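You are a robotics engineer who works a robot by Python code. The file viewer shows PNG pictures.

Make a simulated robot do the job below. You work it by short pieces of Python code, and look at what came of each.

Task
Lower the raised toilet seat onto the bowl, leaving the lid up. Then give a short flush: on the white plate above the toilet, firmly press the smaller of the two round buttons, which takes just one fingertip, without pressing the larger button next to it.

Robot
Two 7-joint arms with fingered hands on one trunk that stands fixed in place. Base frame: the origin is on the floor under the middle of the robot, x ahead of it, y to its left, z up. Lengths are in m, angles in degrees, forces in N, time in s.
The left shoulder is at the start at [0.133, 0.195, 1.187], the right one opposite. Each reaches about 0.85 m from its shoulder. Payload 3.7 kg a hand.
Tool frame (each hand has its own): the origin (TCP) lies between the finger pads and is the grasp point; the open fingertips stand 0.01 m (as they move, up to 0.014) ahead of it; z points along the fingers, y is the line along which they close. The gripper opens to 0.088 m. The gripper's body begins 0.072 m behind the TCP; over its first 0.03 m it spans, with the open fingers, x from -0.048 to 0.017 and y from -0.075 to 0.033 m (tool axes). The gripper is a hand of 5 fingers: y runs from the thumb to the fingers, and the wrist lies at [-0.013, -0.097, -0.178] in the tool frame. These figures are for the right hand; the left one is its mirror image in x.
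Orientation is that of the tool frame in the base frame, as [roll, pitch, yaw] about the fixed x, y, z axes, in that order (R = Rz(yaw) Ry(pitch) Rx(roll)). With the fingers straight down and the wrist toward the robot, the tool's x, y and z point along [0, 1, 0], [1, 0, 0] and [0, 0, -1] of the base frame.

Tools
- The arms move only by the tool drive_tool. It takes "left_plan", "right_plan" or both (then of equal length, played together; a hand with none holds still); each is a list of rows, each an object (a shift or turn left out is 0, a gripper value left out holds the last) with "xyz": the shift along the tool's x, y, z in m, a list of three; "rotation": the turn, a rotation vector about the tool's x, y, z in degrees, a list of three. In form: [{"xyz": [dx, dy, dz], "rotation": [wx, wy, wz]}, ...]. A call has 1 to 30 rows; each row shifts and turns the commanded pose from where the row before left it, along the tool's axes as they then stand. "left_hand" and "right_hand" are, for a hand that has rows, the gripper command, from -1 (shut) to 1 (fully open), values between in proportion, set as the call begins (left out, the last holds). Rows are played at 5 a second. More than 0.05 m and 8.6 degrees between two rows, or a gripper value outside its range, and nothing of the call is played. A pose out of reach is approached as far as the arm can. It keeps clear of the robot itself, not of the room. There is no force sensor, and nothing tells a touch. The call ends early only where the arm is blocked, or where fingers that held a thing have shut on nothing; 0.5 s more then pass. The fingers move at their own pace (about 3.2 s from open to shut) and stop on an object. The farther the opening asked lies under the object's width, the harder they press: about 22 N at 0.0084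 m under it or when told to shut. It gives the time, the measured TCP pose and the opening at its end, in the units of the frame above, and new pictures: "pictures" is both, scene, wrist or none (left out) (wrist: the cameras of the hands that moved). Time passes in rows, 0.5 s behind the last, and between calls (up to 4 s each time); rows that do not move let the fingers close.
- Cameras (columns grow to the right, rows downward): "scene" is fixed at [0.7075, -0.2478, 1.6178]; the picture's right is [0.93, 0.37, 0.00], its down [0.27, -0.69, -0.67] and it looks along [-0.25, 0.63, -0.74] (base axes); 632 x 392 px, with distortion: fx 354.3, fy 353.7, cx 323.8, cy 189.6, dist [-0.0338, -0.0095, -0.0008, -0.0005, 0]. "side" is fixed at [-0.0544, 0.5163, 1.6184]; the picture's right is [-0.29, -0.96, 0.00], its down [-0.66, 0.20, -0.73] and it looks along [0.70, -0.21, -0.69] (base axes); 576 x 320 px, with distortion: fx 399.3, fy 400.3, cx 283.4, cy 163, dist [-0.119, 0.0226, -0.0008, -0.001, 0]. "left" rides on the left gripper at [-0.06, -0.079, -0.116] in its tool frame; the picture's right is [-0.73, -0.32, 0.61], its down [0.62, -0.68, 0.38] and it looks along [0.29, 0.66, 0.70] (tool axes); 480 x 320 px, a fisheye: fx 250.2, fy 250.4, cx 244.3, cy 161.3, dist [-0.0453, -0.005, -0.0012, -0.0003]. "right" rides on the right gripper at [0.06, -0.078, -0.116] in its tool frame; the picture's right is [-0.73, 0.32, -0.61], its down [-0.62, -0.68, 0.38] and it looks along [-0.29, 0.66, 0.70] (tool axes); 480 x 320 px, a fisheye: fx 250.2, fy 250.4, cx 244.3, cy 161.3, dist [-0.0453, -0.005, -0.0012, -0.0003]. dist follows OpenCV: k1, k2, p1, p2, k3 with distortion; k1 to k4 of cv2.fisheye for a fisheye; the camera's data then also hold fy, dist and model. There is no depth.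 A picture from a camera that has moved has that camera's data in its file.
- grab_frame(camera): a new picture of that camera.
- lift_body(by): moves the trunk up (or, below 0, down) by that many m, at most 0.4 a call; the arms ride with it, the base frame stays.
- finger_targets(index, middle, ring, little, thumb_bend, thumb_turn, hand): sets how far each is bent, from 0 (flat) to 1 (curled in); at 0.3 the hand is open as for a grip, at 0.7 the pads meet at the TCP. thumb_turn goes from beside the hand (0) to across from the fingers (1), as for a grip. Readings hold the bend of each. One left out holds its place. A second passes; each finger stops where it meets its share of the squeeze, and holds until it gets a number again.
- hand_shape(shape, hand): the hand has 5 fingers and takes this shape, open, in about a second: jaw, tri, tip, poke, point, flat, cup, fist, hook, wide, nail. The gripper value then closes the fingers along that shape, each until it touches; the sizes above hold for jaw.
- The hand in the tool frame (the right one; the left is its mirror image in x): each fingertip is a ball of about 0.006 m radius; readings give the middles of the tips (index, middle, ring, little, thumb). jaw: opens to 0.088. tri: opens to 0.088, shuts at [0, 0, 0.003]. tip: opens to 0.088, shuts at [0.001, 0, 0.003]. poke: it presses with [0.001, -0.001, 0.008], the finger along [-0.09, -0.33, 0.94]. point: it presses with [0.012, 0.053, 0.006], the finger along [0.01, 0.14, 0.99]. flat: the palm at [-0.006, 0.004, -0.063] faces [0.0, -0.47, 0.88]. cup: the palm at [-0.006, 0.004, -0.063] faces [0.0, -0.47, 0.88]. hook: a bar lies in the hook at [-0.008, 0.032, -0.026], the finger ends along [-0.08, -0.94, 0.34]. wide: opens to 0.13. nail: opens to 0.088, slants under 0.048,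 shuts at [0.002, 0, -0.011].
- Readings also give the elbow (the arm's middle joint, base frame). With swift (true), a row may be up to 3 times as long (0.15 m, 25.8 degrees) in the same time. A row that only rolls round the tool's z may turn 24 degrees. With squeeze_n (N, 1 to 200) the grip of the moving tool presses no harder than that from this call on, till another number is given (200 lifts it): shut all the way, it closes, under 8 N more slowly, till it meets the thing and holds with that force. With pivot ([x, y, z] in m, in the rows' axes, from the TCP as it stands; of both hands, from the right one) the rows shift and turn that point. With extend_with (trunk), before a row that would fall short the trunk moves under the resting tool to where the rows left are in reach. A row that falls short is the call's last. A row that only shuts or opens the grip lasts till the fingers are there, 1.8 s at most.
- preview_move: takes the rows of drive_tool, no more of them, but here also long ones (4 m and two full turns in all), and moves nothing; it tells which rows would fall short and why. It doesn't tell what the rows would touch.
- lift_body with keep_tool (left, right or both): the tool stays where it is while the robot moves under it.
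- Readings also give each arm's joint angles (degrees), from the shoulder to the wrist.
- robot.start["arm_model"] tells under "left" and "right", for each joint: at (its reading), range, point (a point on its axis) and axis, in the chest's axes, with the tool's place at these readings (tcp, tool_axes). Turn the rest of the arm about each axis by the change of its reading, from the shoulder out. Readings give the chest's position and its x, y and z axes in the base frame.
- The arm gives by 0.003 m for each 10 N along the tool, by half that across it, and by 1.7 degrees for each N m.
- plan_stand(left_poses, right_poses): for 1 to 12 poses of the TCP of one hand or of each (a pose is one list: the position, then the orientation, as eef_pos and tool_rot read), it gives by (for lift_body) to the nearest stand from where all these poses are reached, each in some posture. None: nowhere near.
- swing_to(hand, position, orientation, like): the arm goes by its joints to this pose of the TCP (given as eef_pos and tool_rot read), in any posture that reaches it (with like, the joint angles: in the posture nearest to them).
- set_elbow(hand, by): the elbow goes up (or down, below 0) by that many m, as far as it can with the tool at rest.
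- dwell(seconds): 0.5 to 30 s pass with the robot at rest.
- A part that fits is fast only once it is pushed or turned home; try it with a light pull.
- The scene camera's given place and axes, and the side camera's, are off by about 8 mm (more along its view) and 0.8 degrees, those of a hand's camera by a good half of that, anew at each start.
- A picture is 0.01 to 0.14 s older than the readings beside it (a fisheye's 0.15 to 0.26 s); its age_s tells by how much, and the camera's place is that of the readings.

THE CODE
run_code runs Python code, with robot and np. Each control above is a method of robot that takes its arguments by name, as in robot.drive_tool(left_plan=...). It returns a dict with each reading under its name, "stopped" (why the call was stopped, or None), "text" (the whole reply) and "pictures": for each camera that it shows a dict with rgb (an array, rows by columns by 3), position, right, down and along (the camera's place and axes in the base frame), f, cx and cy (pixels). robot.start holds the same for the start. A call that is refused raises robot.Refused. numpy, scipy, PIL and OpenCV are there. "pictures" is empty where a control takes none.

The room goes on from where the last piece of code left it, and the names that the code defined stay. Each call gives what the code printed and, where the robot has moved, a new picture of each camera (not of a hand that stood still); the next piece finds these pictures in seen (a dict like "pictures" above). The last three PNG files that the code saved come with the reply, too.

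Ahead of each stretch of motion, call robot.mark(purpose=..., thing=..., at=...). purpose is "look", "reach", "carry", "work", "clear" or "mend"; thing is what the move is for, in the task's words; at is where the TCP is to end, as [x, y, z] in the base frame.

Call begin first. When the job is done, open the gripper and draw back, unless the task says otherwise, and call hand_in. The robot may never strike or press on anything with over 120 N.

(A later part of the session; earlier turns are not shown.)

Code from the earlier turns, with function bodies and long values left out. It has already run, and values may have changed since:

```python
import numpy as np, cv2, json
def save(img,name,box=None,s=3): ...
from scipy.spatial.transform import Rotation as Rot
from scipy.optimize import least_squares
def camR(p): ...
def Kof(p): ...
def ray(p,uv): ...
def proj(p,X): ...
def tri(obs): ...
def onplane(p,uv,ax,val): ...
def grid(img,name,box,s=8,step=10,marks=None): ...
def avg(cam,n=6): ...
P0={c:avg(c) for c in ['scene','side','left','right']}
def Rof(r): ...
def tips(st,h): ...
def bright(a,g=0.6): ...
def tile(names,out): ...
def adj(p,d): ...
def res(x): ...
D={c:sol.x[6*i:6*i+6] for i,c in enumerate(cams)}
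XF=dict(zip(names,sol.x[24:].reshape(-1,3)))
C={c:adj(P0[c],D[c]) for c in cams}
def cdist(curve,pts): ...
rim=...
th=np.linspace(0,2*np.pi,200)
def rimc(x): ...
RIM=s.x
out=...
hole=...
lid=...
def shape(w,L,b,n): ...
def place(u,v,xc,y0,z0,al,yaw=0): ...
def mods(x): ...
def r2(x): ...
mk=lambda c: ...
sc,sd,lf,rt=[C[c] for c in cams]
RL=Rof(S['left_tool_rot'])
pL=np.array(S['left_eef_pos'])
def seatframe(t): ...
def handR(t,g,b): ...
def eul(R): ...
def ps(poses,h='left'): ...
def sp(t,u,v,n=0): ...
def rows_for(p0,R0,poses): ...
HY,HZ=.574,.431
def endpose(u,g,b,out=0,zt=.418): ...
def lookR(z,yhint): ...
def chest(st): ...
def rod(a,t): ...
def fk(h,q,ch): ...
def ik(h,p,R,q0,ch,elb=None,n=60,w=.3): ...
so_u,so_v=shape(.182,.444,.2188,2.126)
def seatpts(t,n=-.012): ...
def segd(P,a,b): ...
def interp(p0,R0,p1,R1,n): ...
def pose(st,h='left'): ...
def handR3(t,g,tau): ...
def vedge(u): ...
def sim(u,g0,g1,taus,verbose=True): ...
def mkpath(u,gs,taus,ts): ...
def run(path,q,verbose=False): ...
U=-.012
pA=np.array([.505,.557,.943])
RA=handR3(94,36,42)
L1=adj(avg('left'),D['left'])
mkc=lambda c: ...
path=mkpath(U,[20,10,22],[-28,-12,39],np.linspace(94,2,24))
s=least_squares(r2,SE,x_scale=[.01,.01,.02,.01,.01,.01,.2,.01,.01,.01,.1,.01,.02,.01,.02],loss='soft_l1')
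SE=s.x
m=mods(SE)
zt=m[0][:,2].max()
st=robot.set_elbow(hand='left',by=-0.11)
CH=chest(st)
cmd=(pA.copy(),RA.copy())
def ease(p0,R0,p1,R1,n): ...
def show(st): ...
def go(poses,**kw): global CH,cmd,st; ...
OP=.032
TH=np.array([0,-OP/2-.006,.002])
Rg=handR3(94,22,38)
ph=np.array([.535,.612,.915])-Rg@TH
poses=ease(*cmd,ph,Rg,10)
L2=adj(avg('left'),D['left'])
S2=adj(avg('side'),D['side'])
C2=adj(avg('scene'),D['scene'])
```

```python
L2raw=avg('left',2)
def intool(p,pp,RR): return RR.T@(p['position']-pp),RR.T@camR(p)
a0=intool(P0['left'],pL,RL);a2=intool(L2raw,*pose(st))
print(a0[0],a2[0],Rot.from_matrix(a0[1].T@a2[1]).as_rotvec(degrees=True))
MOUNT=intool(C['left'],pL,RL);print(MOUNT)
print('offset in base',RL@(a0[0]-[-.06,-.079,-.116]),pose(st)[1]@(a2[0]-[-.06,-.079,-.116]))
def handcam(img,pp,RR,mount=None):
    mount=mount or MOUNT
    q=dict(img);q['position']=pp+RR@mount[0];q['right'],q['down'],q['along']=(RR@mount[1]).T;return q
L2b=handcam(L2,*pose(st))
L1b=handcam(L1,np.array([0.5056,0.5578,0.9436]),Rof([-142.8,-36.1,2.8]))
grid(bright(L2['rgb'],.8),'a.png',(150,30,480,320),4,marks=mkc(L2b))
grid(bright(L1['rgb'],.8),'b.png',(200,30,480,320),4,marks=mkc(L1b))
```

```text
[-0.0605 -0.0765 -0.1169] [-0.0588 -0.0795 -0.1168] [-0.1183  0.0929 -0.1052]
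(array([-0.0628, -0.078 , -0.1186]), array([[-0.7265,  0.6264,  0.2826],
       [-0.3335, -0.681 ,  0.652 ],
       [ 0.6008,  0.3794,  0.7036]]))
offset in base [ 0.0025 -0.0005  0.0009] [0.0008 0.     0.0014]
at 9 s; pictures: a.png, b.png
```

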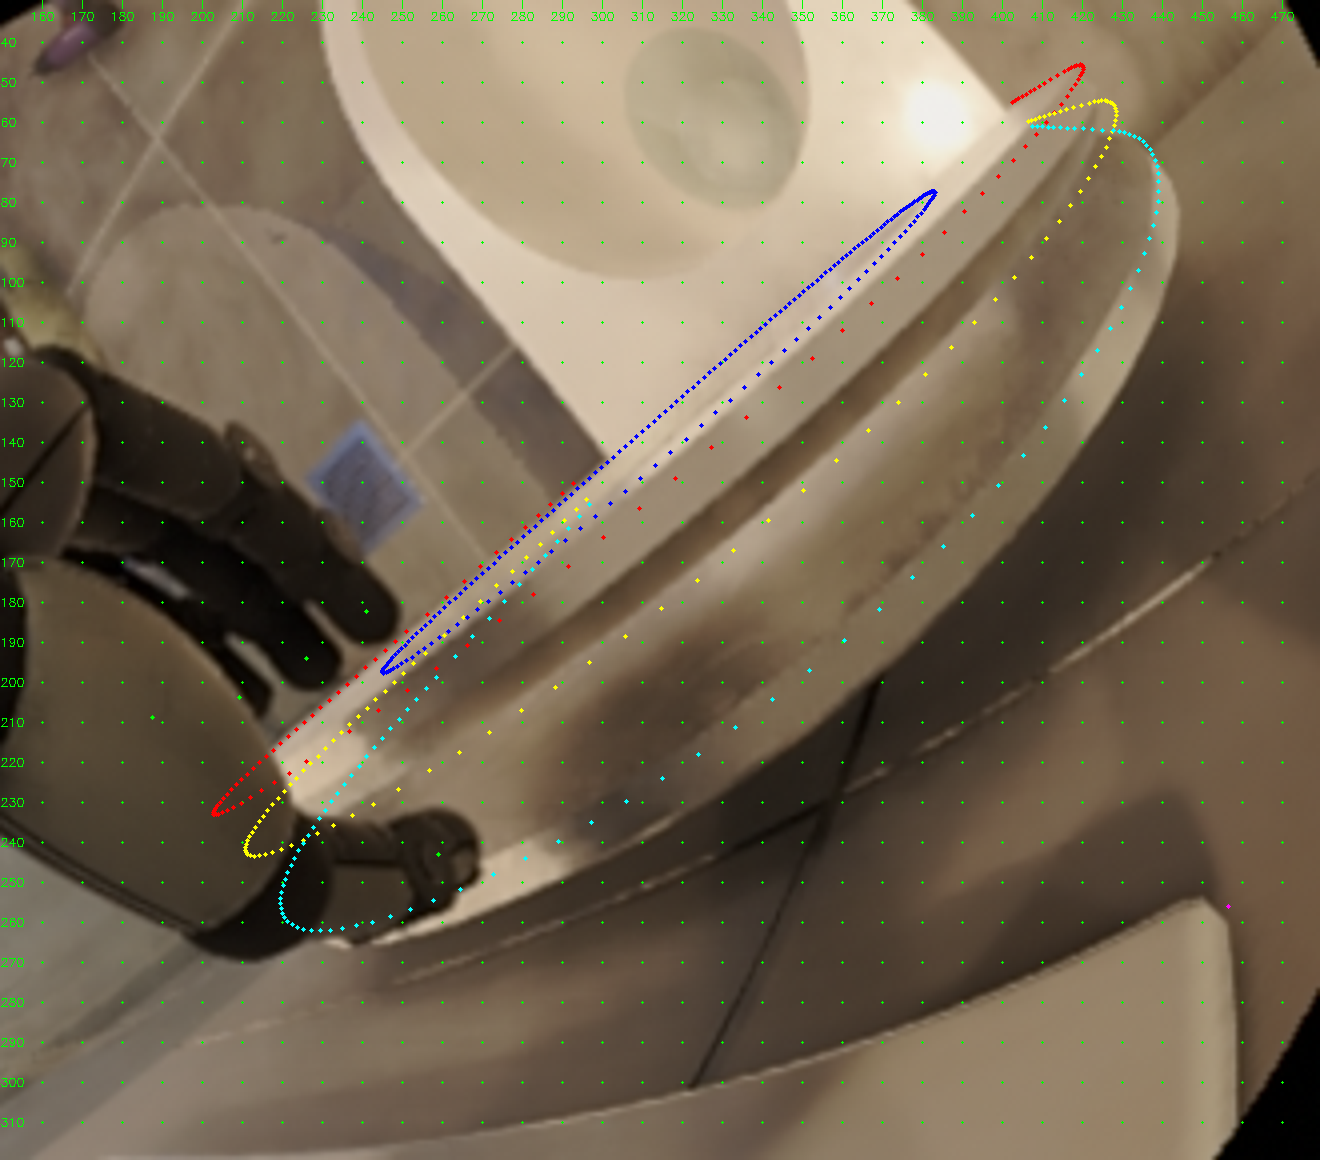

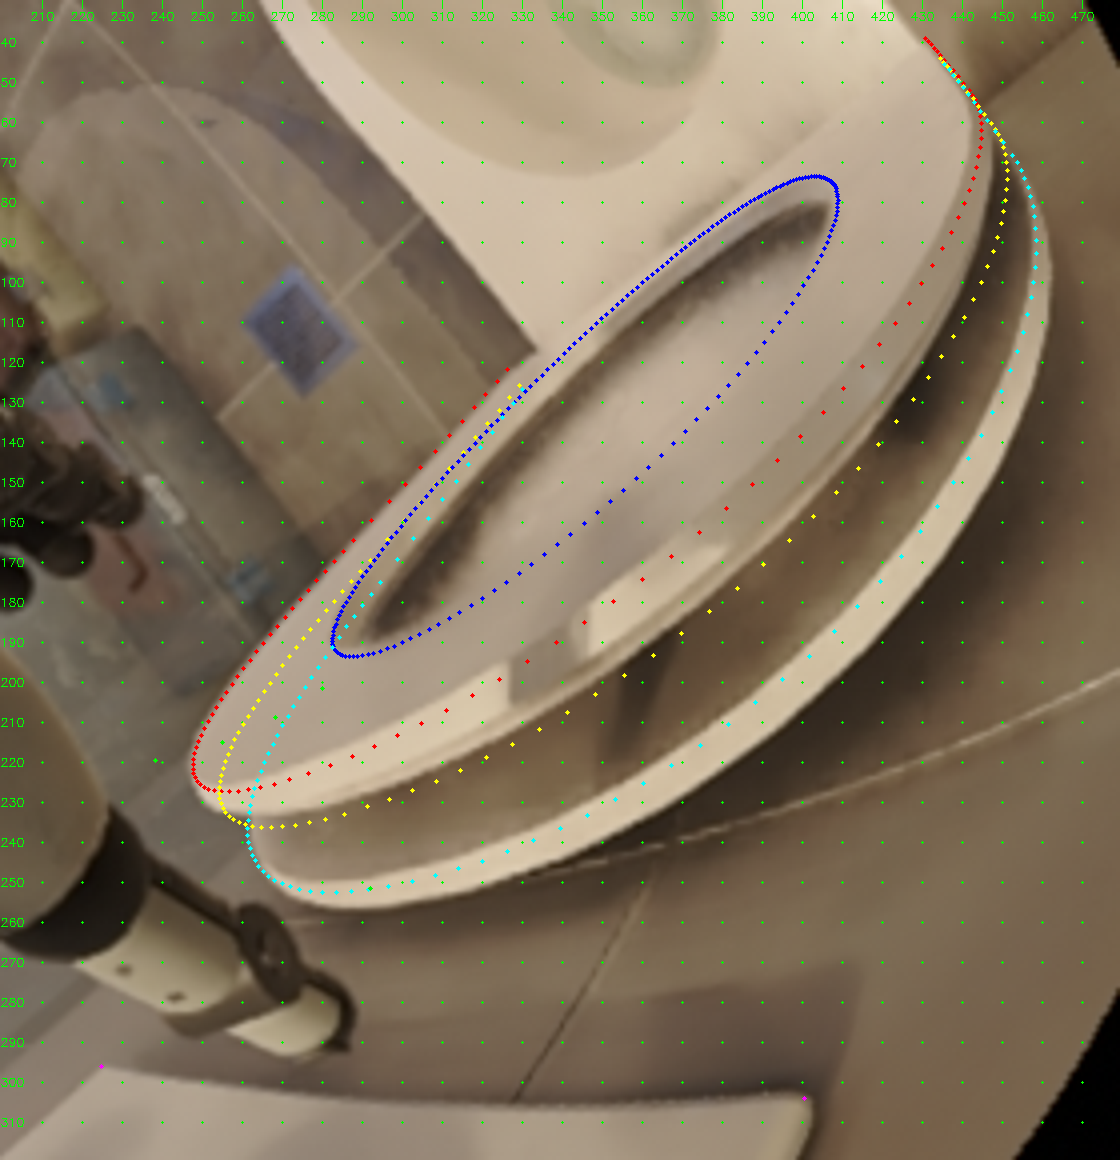

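```python
TH=np.array(st['left_fingertips'][4]);IX=np.array(st['left_fingertips'][0])
p1=np.array([.535,.6108,.905])-Rg@TH;p2=np.array([.535,.6093,.8795])-Rg@TH
poses=interp(*cmd,p1,Rg,2)+interp(p1,Rg,p2,Rg,4)
eu,ev,en=seatframe(94);d=p2-np.array([.549,HY,HZ]);print('tcp in seat',d@eu,d@ev,d@en)
U,V0,N0=d@eu,d@ev,d@en
def arc(t):
    tau=np.interp(t,[0,20,50,86,94],[-28,-26,-12,33,38]);g=np.interp(t,[0,50,94],[18,10,22])
    return sp(t,U,V0,np.interp(t,[0,70,94],[-.012,-.012,N0])),handR3(t,g,tau)
pv=robot.preview_move(left_plan=rows_for(*cmd,poses[-1:]+[arc(t) for t in np.linspace(92,2,28)]))['text'];print(pv)
robot.mark(purpose='reach',thing='raised toilet seat',at=[float(a) for a in p2])
go(poses)
print(robot.preview_move(left_plan=rows_for(*cmd,[arc(t) for t in np.linspace(92,2,30)]))['text'])
_=run([(t,*arc(t)) for t in np.linspace(92,2,16)],np.array(st['left_joint angles']),True)
L3=handcam(avg('left'),*pose(st));C3=adj(avg('scene'),D['scene'])
grid(bright(L3['rgb'],.7),'a.png',(150,30,480,320),4,marks=mkc(L3))
grid(bright(C3['rgb'],.8),'c.png',(310,90,430,210),8,marks=mkc(C3))
```

```text
tcp in seat -0.008790471075655115 0.4380436303765824 -0.01504070597065087
every row is in reach
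left fingertips at the last pose, as now bent (base frame): [[0.533, 0.13, 0.414], [0.547, 0.126, 0.413], [0.559, 0.118, 0.414], [0.568, 0.106, 0.419], [0.544, 0.148, 0.452]]
stopped None
clock 10.7
left_eef_pos [0.5409, 0.5904, 0.8714]
left_tool_rot [-146.0, -21.9, 1.5]
left_opening 0.0326
left_shape jaw
left_bend [0.56, 0.55, 0.55, 0.55, 0.54, 1.0]
left_fingertips [[-0.0054, 0.0217, 0.0027], [0.0086, 0.0218, 0.0038], [0.0229, 0.0228, -0.0002], [0.0356, 0.0238, -0.0098], [0.0006, -0.0238, 0.002]]
left_joint angles [15.8, 65.0, 55.8, 104.6, 77.8, -97.5, -94.6]
left_elbow [0.2107, 0.5058, 0.92]
left joints allow a turn about the tool's z of [80.0, -360.0]
trunk travel left (down, up) [-0.064, 0.351]
chest position [0.2355, 0.0006, 1.0467]
err [0.0007 0.0008 0.0024] [0.2891 0.0515 0.0025]
tips [[0.5417 0.5739 0.8561]
 [0.555  0.5748 0.8604]
 [0.5673 0.5721 0.8683]
 [0.5765 0.5661 0.8799]
 [0.5366 0.6111 0.8824]]
every row is in reach
left fingertips at the last pose, as now bent (base frame): [[0.533, 0.129, 0.414], [0.547, 0.126, 0.413], [0.559, 0.118, 0.415], [0.568, 0.105, 0.419], [0.544, 0.148, 0.453]]
92 [ 15.  65.  55. 108.  78. -98. -92.] 0.0 el [0.2088 0.5067 0.9184] wr [0.4786 0.5524 1.0613] 0.164
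86 [ 14.  65.  53. 117.  76. -99. -85.] 0.0 el [0.2084 0.5072 0.9198] wr [0.4835 0.5003 1.0596] 0.162
80 [ 15.  66.  49. 123.  78. -98. -78.] 0.0 el [0.2133 0.5096 0.9248] wr [0.489  0.4615 1.055 ] 0.162
74 [ 15.  69.  44. 128.  80. -96. -72.] 0.0 el [0.2219 0.5138 0.9351] wr [0.4955 0.4234 1.0457] 0.167
68 [ 15.  74.  36. 132.  81. -91. -64.] 0.0 el [0.2356 0.5199 0.9538] wr [0.5027 0.3862 1.0316] 0.175
62 [ 16.  82.  26. 135.  82. -82. -56.] 0.0 el [0.2584 0.5268 0.99  ] wr [0.5105 0.3501 1.0126] 0.18
56 [ 14.  99.  16. 136.  84. -64. -47.] 0.0 el [0.3038 0.5233 1.0694] wr [0.5183 0.3164 0.9891] 0.182
50 [ -0. 112.  20. 135.  82. -50. -37.] 0.0 el [0.3632 0.4998 1.1123] wr [0.5258 0.2854 0.9612] 0.185
44 [-13. 124.  26. 136.  70. -45. -20.] 0.0 el [0.4289 0.4641 1.1199] wr [0.5245 0.2415 0.9287] 0.186
38 [-25. 134.  31. 134.  61. -46.  -7.] 0.0 el [0.4825 0.4262 1.0997] wr [0.5235 0.2012 0.8924] 0.186
32 [-34. 142.  35. 129.  55. -49.   2.] 0.0 el [0.522  0.3866 1.0675] wr [0.5228 0.1649 0.8527] 0.187
26 [-47. 145.  43. 123.  52. -57.   2.] 0.0 el [0.5355 0.3677 1.0095] wr [0.5224 0.1327 0.8098] 0.188
20 [-63. 146.  56. 115.  48. -67.  -5.] 0.0 el [0.5217 0.363  0.934 ] wr [0.5223 0.1051 0.7645] 0.189
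14 [-63. 146.  52. 113.  46. -63.  -6.] 0.045 el [0.5206 0.364  0.9326] wr [0.5213 0.1205 0.7429] 0.212
8 [-63. 146.  48. 111.  44. -60.  -7.] 0.089 el [0.5195 0.365  0.9314] wr [0.5203 0.1361 0.7243] 0.242
2 [-63. 146.  45. 108.  43. -57.  -8.] 0.133 el [0.5185 0.366  0.9304] wr [0.5195 0.1519 0.7081] 0.276
at 11 s; pictures: scene, left, side, a.png, c.png
```

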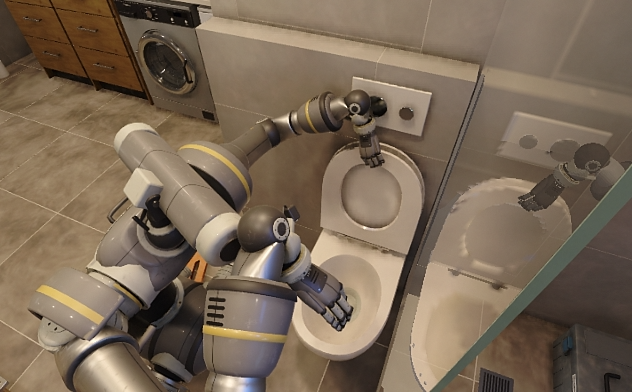

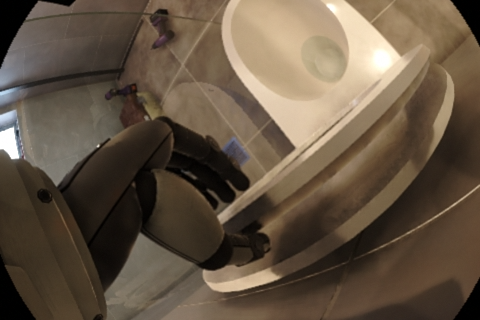

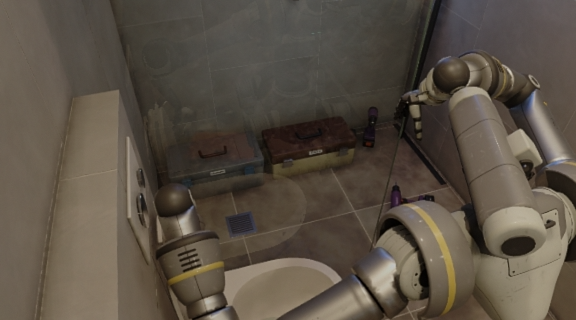

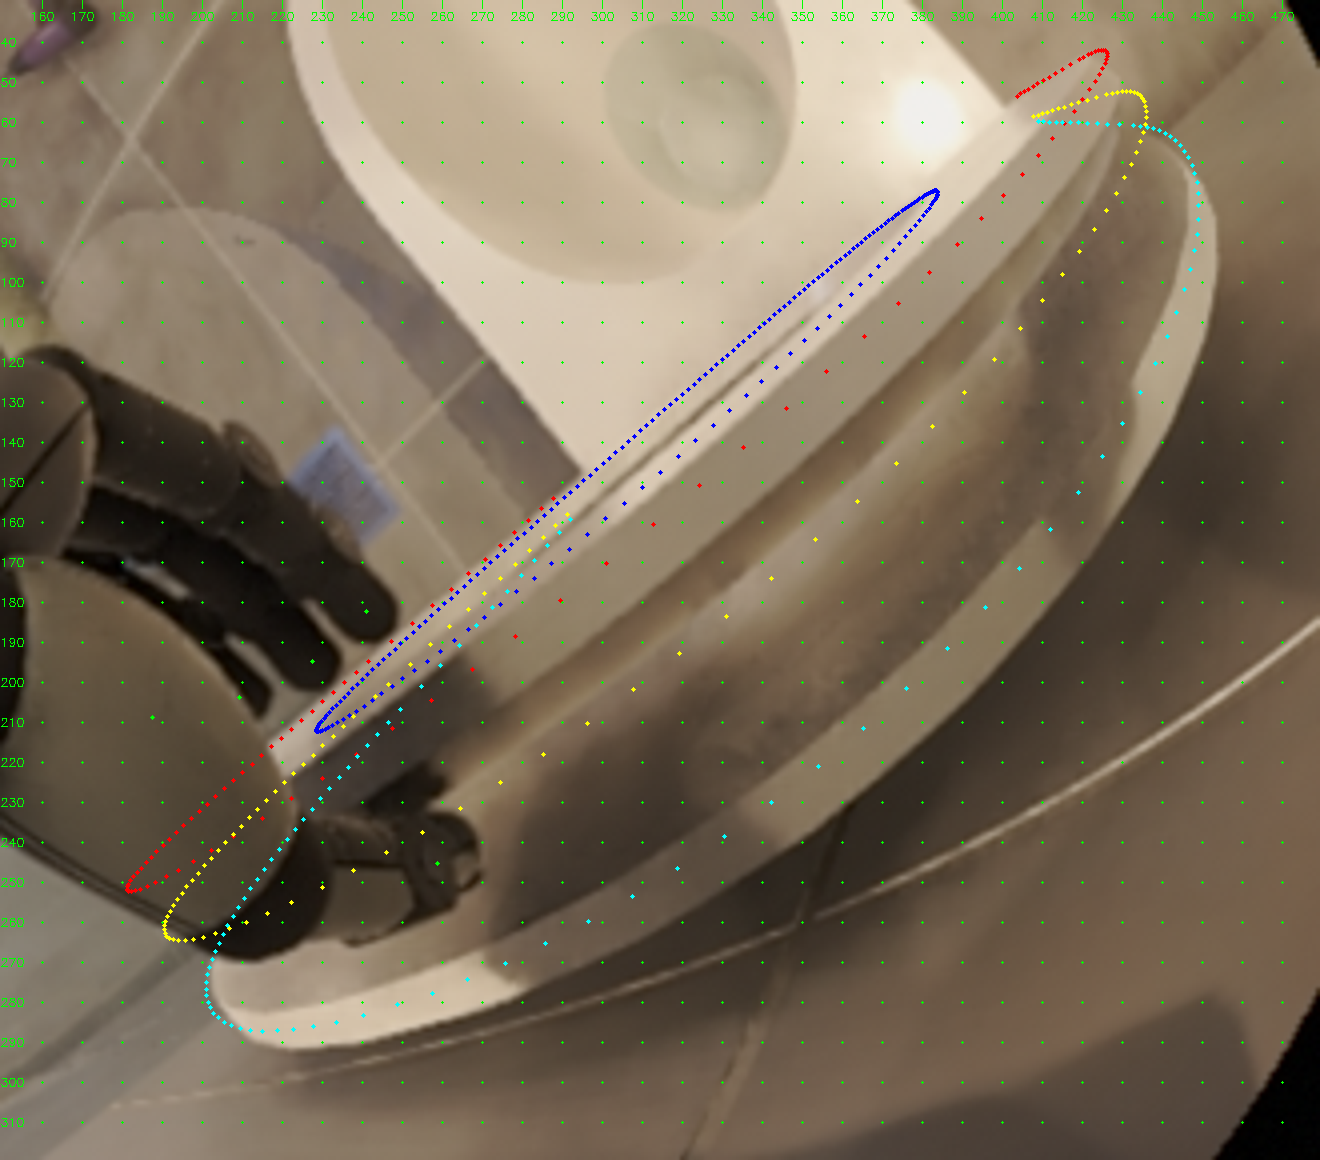

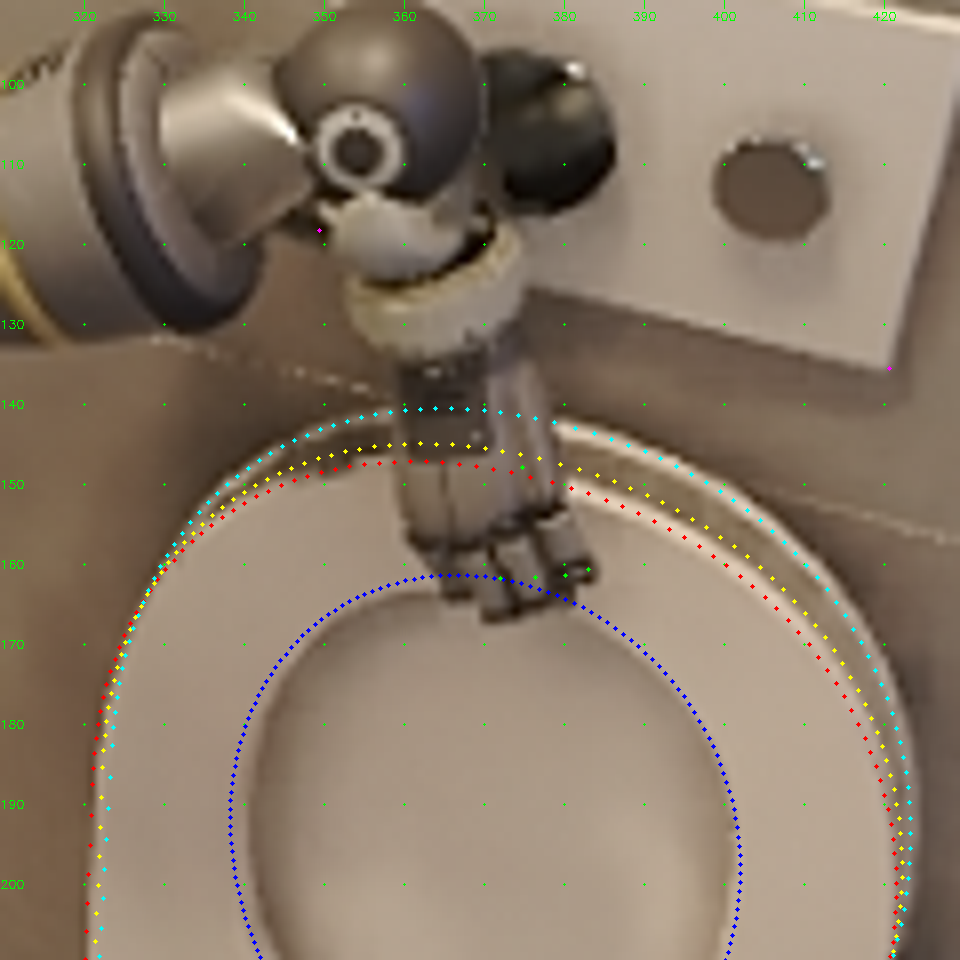

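```python
def arc(t):
    tau=np.interp(t,[0,20,50,86,94],[-28,-26,-12,33,38]);g=np.interp(t,[0,50,94],[18,10,22])
    return sp(t,U,np.interp(t,[0,92,94],[V0-.003,V0-.003,V0]),np.interp(t,[0,70,94],[-.012,-.012,N0])),handR3(t,g,tau)
ts=[93,91.5,89.5,87,84,81,78,75,72,69,66,63]
poses=[arc(t) for t in ts]
robot.mark(purpose='work',thing='toilet seat',at=[float(a) for a in poses[-1][0]])
go(poses)
print(robot.preview_move(left_plan=rows_for(*cmd,[arc(t) for t in np.linspace(60,2,20)]))['text'])
def seatmk(c,t,dv=0):
    o=np.array([sp(t,u,v+.019+dv,-.0185) for u,v in zip(so_u,so_v)])
    h=np.array([sp(t,.1147*np.cos(a)*(1+.04*np.sin(a)),.019+dv+.227+.163*np.sin(a),-.0185) for a in th[::2]])
    return [(proj(c,o),(255,0,0)),(proj(c,h),(0,0,255)),(proj(c,m[2]),(0,255,255)),(proj(c,tips(st,'left')),(0,255,0))]
L4=handcam(avg('left'),*pose(st));C4=adj(avg('scene'),D['scene']);S4=adj(avg('side'),D['side'])
grid(bright(L4['rgb'],.7),'a.png',(150,30,480,320),4,marks=seatmk(L4,63))
grid(bright(C4['rgb'],.8),'c.png',(290,120,440,280),7,marks=seatmk(C4,63))
```

```text
stopped None
clock 13.6
left_eef_pos [0.5384, 0.367, 0.8129]
left_tool_rot [-148.0, -12.1, -6.2]
left_opening 0.0323
left_shape jaw
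left_bend [0.55, 0.55, 0.55, 0.55, 0.55, 1.0]
left_fingertips [[-0.005, 0.0226, 0.004], [0.0096, 0.0235, 0.0023], [0.0229, 0.0228, -0.0002], [0.0356, 0.0238, -0.0098], [-0.0004, -0.0214, 0.0019]]
left_joint angles [16.2, 78.8, 28.4, 134.0, 81.3, -84.7, -58.3]
left_elbow [0.2513, 0.5264, 0.973]
left joints allow a turn about the tool's z of [190.0, -30.0]
trunk travel left (down, up) [-0.064, 0.351]
chest position [0.2355, 0.0006, 1.0467]
err [-0.0018  0.0012 -0.0003] [ 0.0824 -0.0638  0.0609]
tips [[0.5349 0.3502 0.7968]
 [0.5487 0.3471 0.8008]
 [0.561  0.345  0.8061]
 [0.5712 0.3379 0.8162]
 [0.5381 0.3863 0.8223]]
every row is in reach
left fingertips at the last pose, as now bent (base frame): [[0.533, 0.133, 0.412], [0.546, 0.128, 0.413], [0.559, 0.121, 0.415], [0.568, 0.109, 0.419], [0.544, 0.151, 0.452]]
at 14 s; pictures: scene, left, side, a.png, c.png
```

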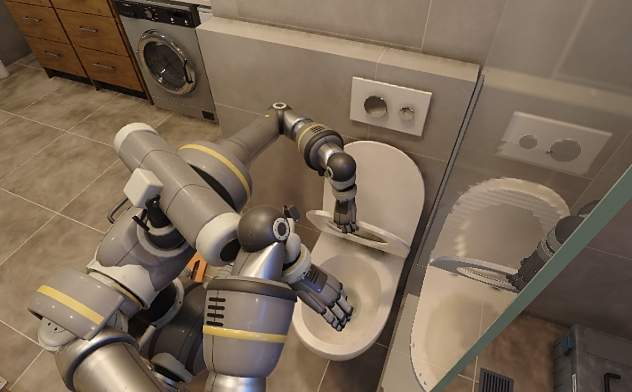

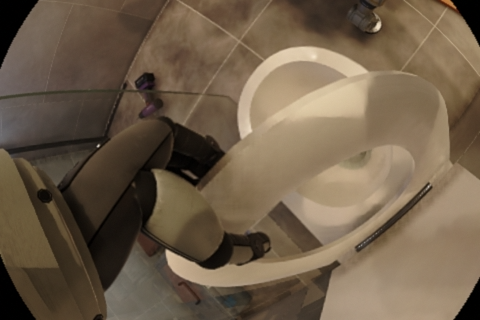

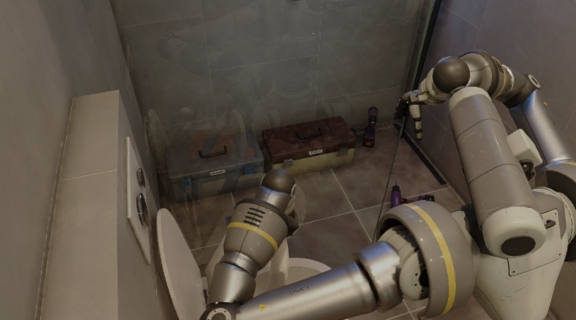

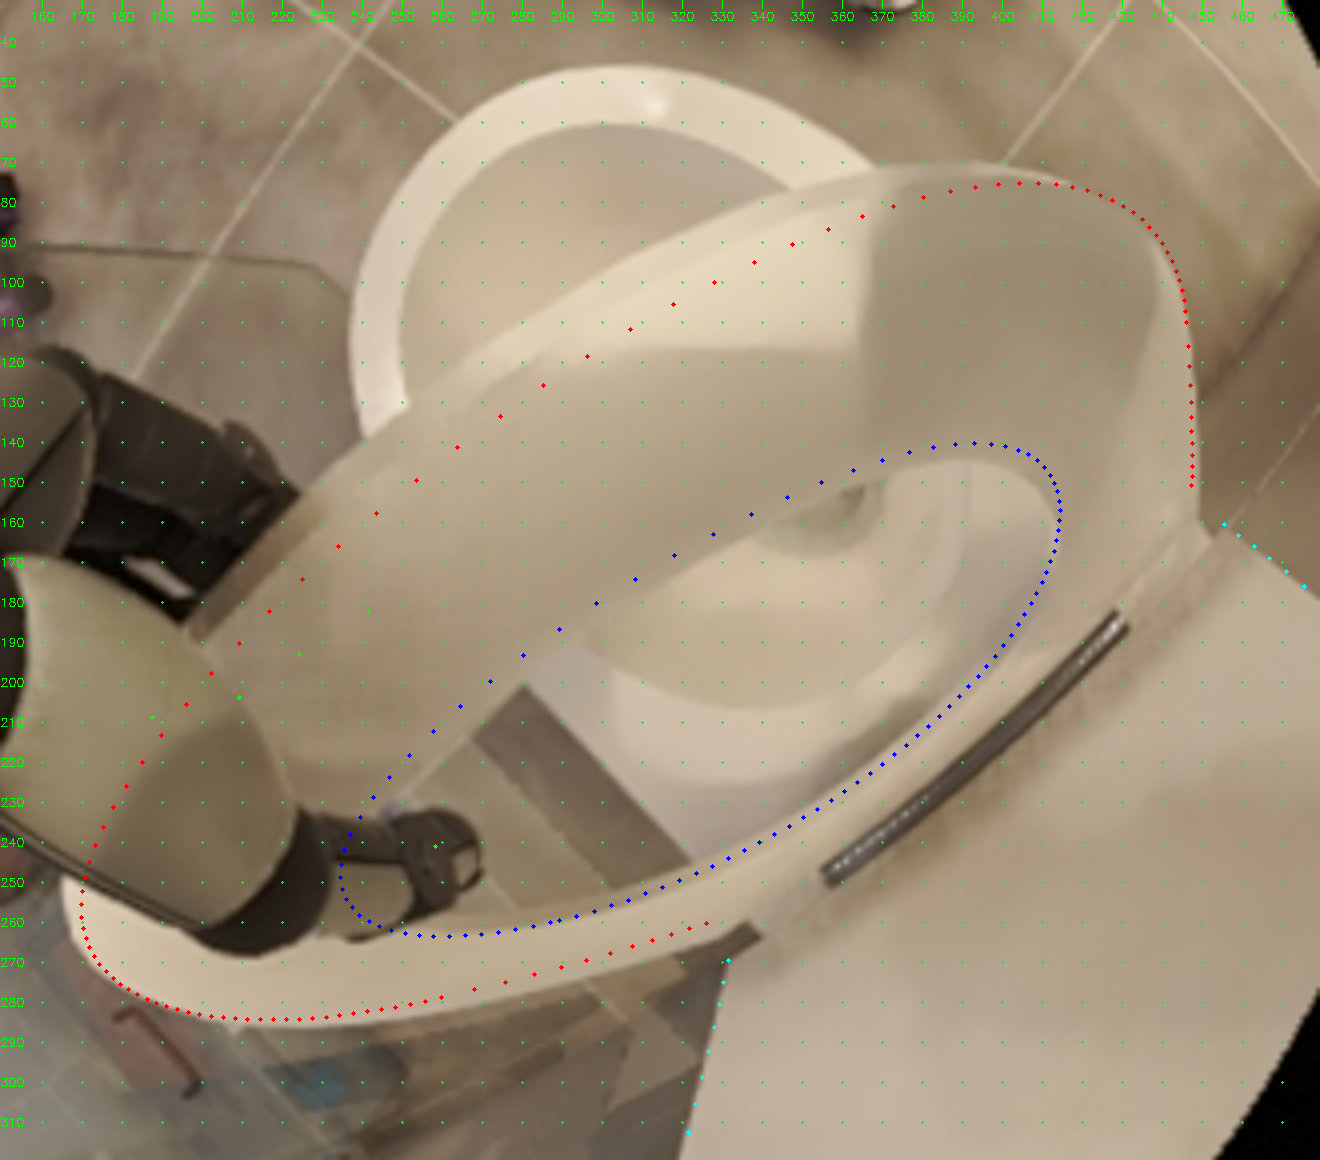

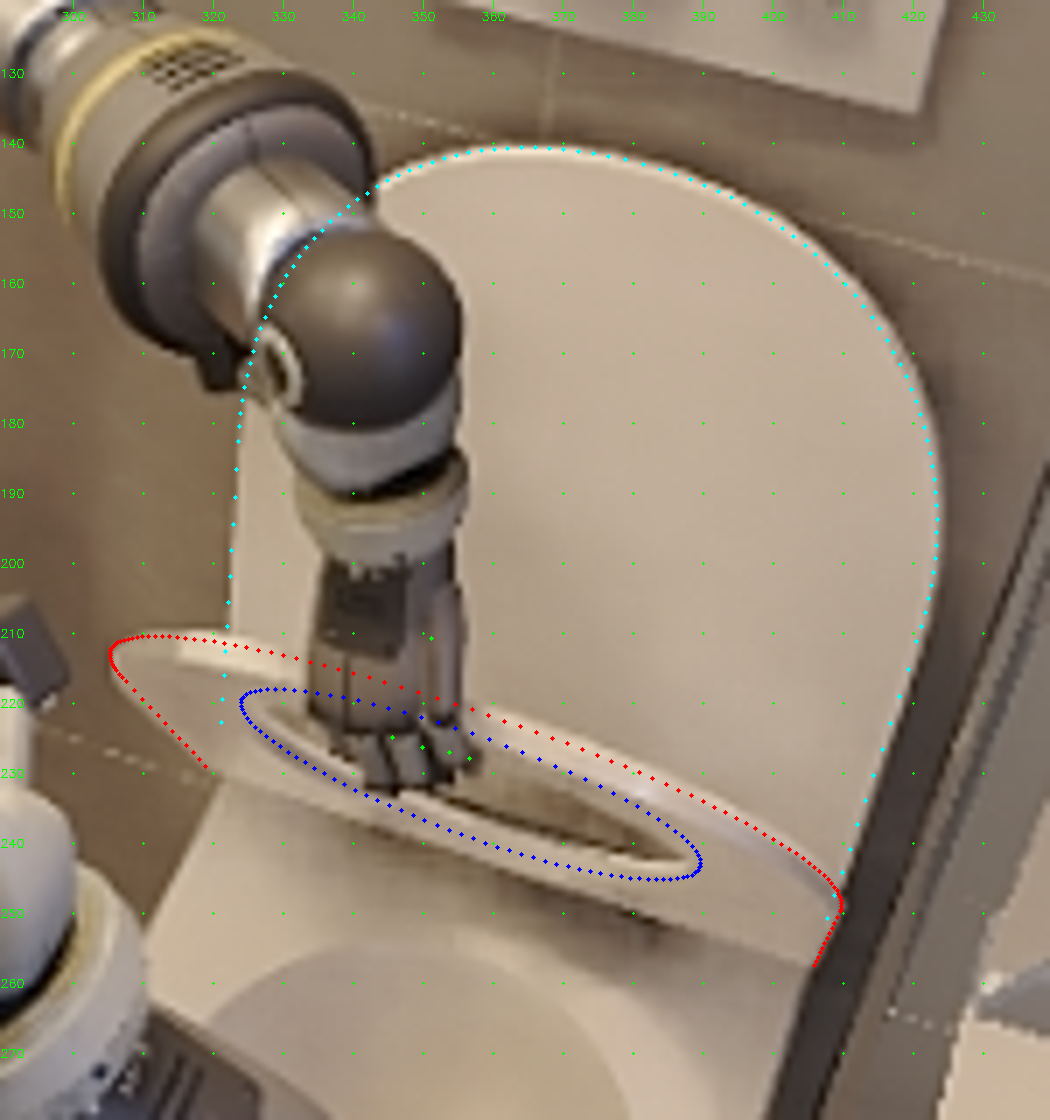

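```python
s=least_squares(lambda x:np.r_[proj(L4,[.549+x[2],x[0],x[1]])-(356,249),proj(L4,[.549-x[2],x[0],x[1]])-(430,184.5)],[.574,.431,.1],x_scale=.01);print('hinge',s.x,s.fun)
C['L4']=L4;C['S4']=S4;C['L3']=L3
rim['L4']=[(250.5,125),(249.5,110),(253,95),(262,79),(280,64.5),(300,60.3),(320,62.5),(340,71.5)]
s=least_squares(lambda x:np.concatenate([cdist(proj(C[c],rimc(x)),v) for c,v in rim.items()]),RIM,x_scale=.01);print('rim',s.x,np.std(s.fun))
outer={'L4':[(237,115),(240,95),(250,74),(270,54),(290,47),(305,45.5),(325,48.5),(345,57),(365,70)],'left':[(420,165.5),(430,176.5),(438,198),(432,223),(403,256),(380,279.5),(400,155.2),(380,159),(360,171),(330,194.5)],
'right':[(82.3,220),(80,237),(73,249),(48,261.3),(30,257.3),(10,242),(70,181),(50,157)],'side':[(295,257.2),(310,258.5),(325,263.5),(338,274),(346,287.5),(275,258.8)]}
def outc(x):
    u,v=shape(x[2],.56-x[1],x[3],x[4]);return np.c_[x[0]+u,.56-v,x[5]+0*u]
s=least_squares(lambda x:np.concatenate([cdist(proj(C[c],outc(x)),v) for c,v in outer.items()]),[.549,.113,.182,.22,2.15,.405],x_scale=[.01,.01,.01,.01,.1,.01]);print('outer',s.x,np.std(s.fun));OUT=s.x
ob={'L4':[(200,180),(215,162),(230,148),(250,131),(280,109.5),(310,92.5),(340,79.5),(370,71.8),(400,70.5),(420,76.5),(435,87.5),(166,260)],
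'scene':[(308,213),(320,214.5),(330,217),(362,225),(380,232.3),(395,240),(404,245.5)]}
def oc(x): return np.array([sp(x[0],u,v+.019+x[1],-.0185) for u,v in zip(so_u,so_v)])
s=least_squares(lambda x:np.concatenate([cdist(proj(C[c],oc(x)),v) for c,v in ob.items()]),[62,0],x_scale=[1,.01]);print('seat',s.x,s.fun.round(1))
eu,ev,en=seatframe(s.x[0]);d=tips(st,'left')-[.549,HY,HZ];print(np.c_[d@eu,.463+s.x[1]-d@ev,d@en])
_=run([(t,*arc(t)) for t in np.linspace(60,2,20)],np.array(st['left_joint angles']),True)
```

```text
hinge [0.5699 0.4408 0.1072] [ 0.0698  0.0944 -0.078  -0.0747]
rim [ 0.5502  0.3271  0.4036  0.1423  0.1846 -0.0214] 0.6545433455789492
outer [0.5496 0.1122 0.1905 0.3952 2.7099 0.3991] 1.1298077006141198
seat [61.8717  0.0024] [ 0.4 -0.7 -0.5 -0.7 -0.8 -0.3  0.3  1.6  2.6  3.3  1.5 -2.3 -0.3 -0.6 -0.8  0.9  0.4 -0.5 -0.7]
[[-0.0141  0.0373 -0.0249]
 [-0.0003  0.0323 -0.0258]
 [ 0.012   0.0267 -0.0252]
 [ 0.0222  0.0145 -0.0266]
 [-0.0109  0.0318  0.019 ]]
60 [ 17.  86.  22. 135.  82. -77. -54.] 0.0 el [0.2683 0.5282 1.0073] wr [0.513  0.3402 1.0027] 0.178
57 [ 15.  95.  17. 135.  83. -67. -49.] 0.0 el [0.2931 0.5264 1.0525] wr [0.517  0.3231 0.9906] 0.18
54 [  9. 104.  17. 136.  84. -57. -44.] 0.0 el [0.3245 0.5161 1.0911] wr [0.521  0.3069 0.9774] 0.181
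51 [  2. 110.  19. 135.  83. -51. -39.] 0.0 el [0.3544 0.504  1.1081] wr [0.5248 0.2914 0.963 ] 0.182
48 [ -5. 117.  22. 136.  78. -47. -31.] 0.0 el [0.3872 0.4883 1.1176] wr [0.5253 0.2708 0.9475] 0.183
45 [-12. 122.  25. 136.  72. -45. -23.] 0.0 el [0.4201 0.4701 1.1189] wr [0.5247 0.2488 0.9308] 0.183
42 [-18. 127.  28. 135.  66. -45. -15.] 0.0 el [0.4498 0.4514 1.1125] wr [0.5241 0.2278 0.9131] 0.184
39 [-24. 132.  31. 134.  61. -46.  -8.] 0.0 el [0.4759 0.4323 1.1007] wr [0.5236 0.2076 0.8945] 0.184
36 [-29. 137.  33. 132.  57. -48.  -3.] 0.0 el [0.4985 0.4128 1.0856] wr [0.5232 0.1885 0.875 ] 0.185
33 [-34. 141.  35. 130.  55. -49.   1.] 0.0 el [0.5174 0.3929 1.0685] wr [0.5228 0.1704 0.8546] 0.186
29 [-38. 145.  36. 127.  53. -51.   4.] 0.0 el [0.5327 0.3729 1.0503] wr [0.5226 0.1534 0.8335] 0.186
26 [-46. 145.  42. 124.  52. -56.   2.] 0.0 el [0.5345 0.3699 1.0144] wr [0.5224 0.1375 0.8116] 0.187
23 [-54. 145.  48. 120.  50. -61.  -1.] 0.0 el [0.5315 0.367  0.9776] wr [0.5223 0.1228 0.789 ] 0.187
20 [-62. 146.  54. 116.  48. -66.  -5.] 0.0 el [0.5235 0.3638 0.9405] wr [0.5223 0.1092 0.7659] 0.188
17 [-62. 146.  52. 115.  47. -64.  -5.] 0.023 el [0.523  0.3643 0.9397] wr [0.522 0.117 0.755] 0.199
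14 [-62. 146.  50. 113.  46. -62.  -5.] 0.046 el [0.5224 0.3648 0.9391] wr [0.5216 0.1248 0.745 ] 0.212
11 [-62. 146.  49. 112.  45. -60.  -6.] 0.069 el [0.5219 0.3653 0.9385] wr [0.5213 0.1326 0.7358] 0.228
8 [-62. 146.  47. 111.  45. -59.  -6.] 0.091 el [0.5214 0.3658 0.9379] wr [0.5209 0.1404 0.7271] 0.244
5 [-62. 146.  45. 110.  44. -57.  -7.] 0.114 el [0.5209 0.3663 0.9374] wr [0.5205 0.1482 0.719 ] 0.262
2 [-62. 146.  44. 109.  44. -56.  -7.] 0.136 el [0.5204 0.3668 0.9369] wr [0.5202 0.1561 0.7114] 0.28
at 14 s; pictures: none, as the robot has not moved
```

```python
for n in(6,10,15,20,30):
    print(n,robot.preview_move(left_plan=rows_for(*cmd,[arc(t) for t in np.linspace(63,2,n+1)[1:]]))['text'].split('\nleft fing')[0])
for dx in(-.02,.02,.04):
    print(dx,robot.preview_move(left_plan=rows_for(*cmd,[(arc(t)[0]+[dx,0,0],arc(t)[1]) for t in np.linspace(63,2,21)[1:]]))['text'].split('\nleft fing')[0])
e0=arc(1)
print(robot.preview_move(left_plan=rows_for(*cmd,[arc(t) for t in np.linspace(63,1,21)[1:]]+[(e0[0]+[0,-.04,-.005],e0[1]),(e0[0]+[0,-.08,-.04],e0[1]),(e0[0]+[0,-.12,-.08],e0[1]),(e0[0]+[0,-.2,-.2],e0[1])]))['text'])
```

```text
6 every row is in reach
10 every row is in reach
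15 every row is in reach
20 every row is in reach
30 every row is in reach
-0.02 every row is in reach
0.02 every row is in reach
0.04 every row is in reach
left hand would fall short: row 24 (row 24: the arm is stretched; short by 0.144 m and 0.0 degrees; no clear posture reaches the last pose from here; with extend_with the robot looks for a place from which the rows are in reach)
left fingertips at the last pose, as now bent (base frame): [[0.533, -0.067, 0.204], [0.546, -0.072, 0.205], [0.559, -0.079, 0.207], [0.568, -0.091, 0.211], [0.544, -0.049, 0.245]]
at 14 s; pictures: scene, side
```

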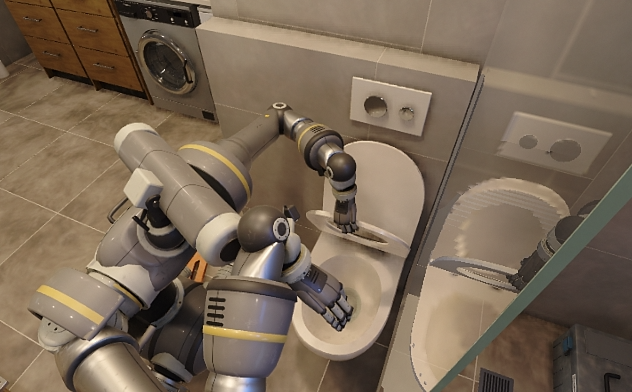

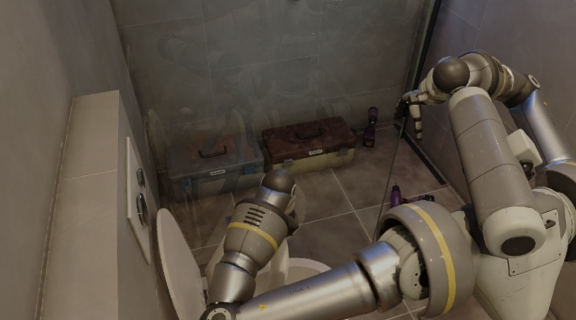

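```python
def arc(t):
    tau=np.interp(t,[0,20,50,86,94],[-28,-26,-12,33,38]);g=np.interp(t,[0,50,94],[16,10,22])
    return sp(t,U,np.interp(t,[0,63],[V0-.006,V0-.003]),-.012),handR3(t,g,tau)
ts=list(np.linspace(63,13,18)[1:])+[10.5,9]
poses=[arc(t) for t in ts]
robot.mark(purpose='work',thing='toilet seat',at=[float(a) for a in poses[-1][0]])
go(poses)
L5=handcam(avg('left'),*pose(st));C5=adj(avg('scene'),D['scene']);S5=adj(avg('side'),D['side']);R5=adj(avg('right'),D['right'])
grid(bright(L5['rgb'],.8),'a.png',(100,0,480,320),3.5,step=20,marks=seatmk(L5,9)+[(proj(L5,outc(OUT)),(255,255,0))])
grid(bright(C5['rgb'],.8),'b.png',(270,220,430,392),7,marks=seatmk(C5,9))
grid(bright(R5['rgb'],.8),'c.png',(0,80,180,320),5,marks=seatmk(R5,9))
```

```text
stopped None
clock 18.4
left_eef_pos [0.5406, 0.1446, 0.4857]
left_tool_rot [-125.6, -2.2, -14.8]
left_opening 0.0322
left_shape jaw
left_bend [0.56, 0.56, 0.55, 0.55, 0.55, 1.0]
left_fingertips [[-0.0039, 0.0216, 0.0029], [0.0082, 0.0217, 0.0036], [0.0229, 0.0213, 0.0], [0.0356, 0.0238, -0.0098], [-0.0004, -0.0214, 0.0019]]
left_joint angles [61.3, 24.7, -64.4, 95.1, 13.4, -92.4, -44.2]
left_elbow [0.3602, 0.3108, 0.7422]
left joints allow a turn about the tool's z of [140.0, -210.0]
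trunk travel left (down, up) [-0.064, 0.351]
chest position [0.2354, -0.0002, 1.0464]
err [ 0.0004 -0.0004 -0.0011] [ 0.2221  0.0535 -0.0477]
tips [[0.5349 0.1355 0.4663]
 [0.5468 0.1329 0.4663]
 [0.5602 0.1266 0.4693]
 [0.5699 0.1143 0.4734]
 [0.5432 0.1584 0.502 ]]
at 18 s; pictures: scene, left, side, a.png, b.png, c.png
```

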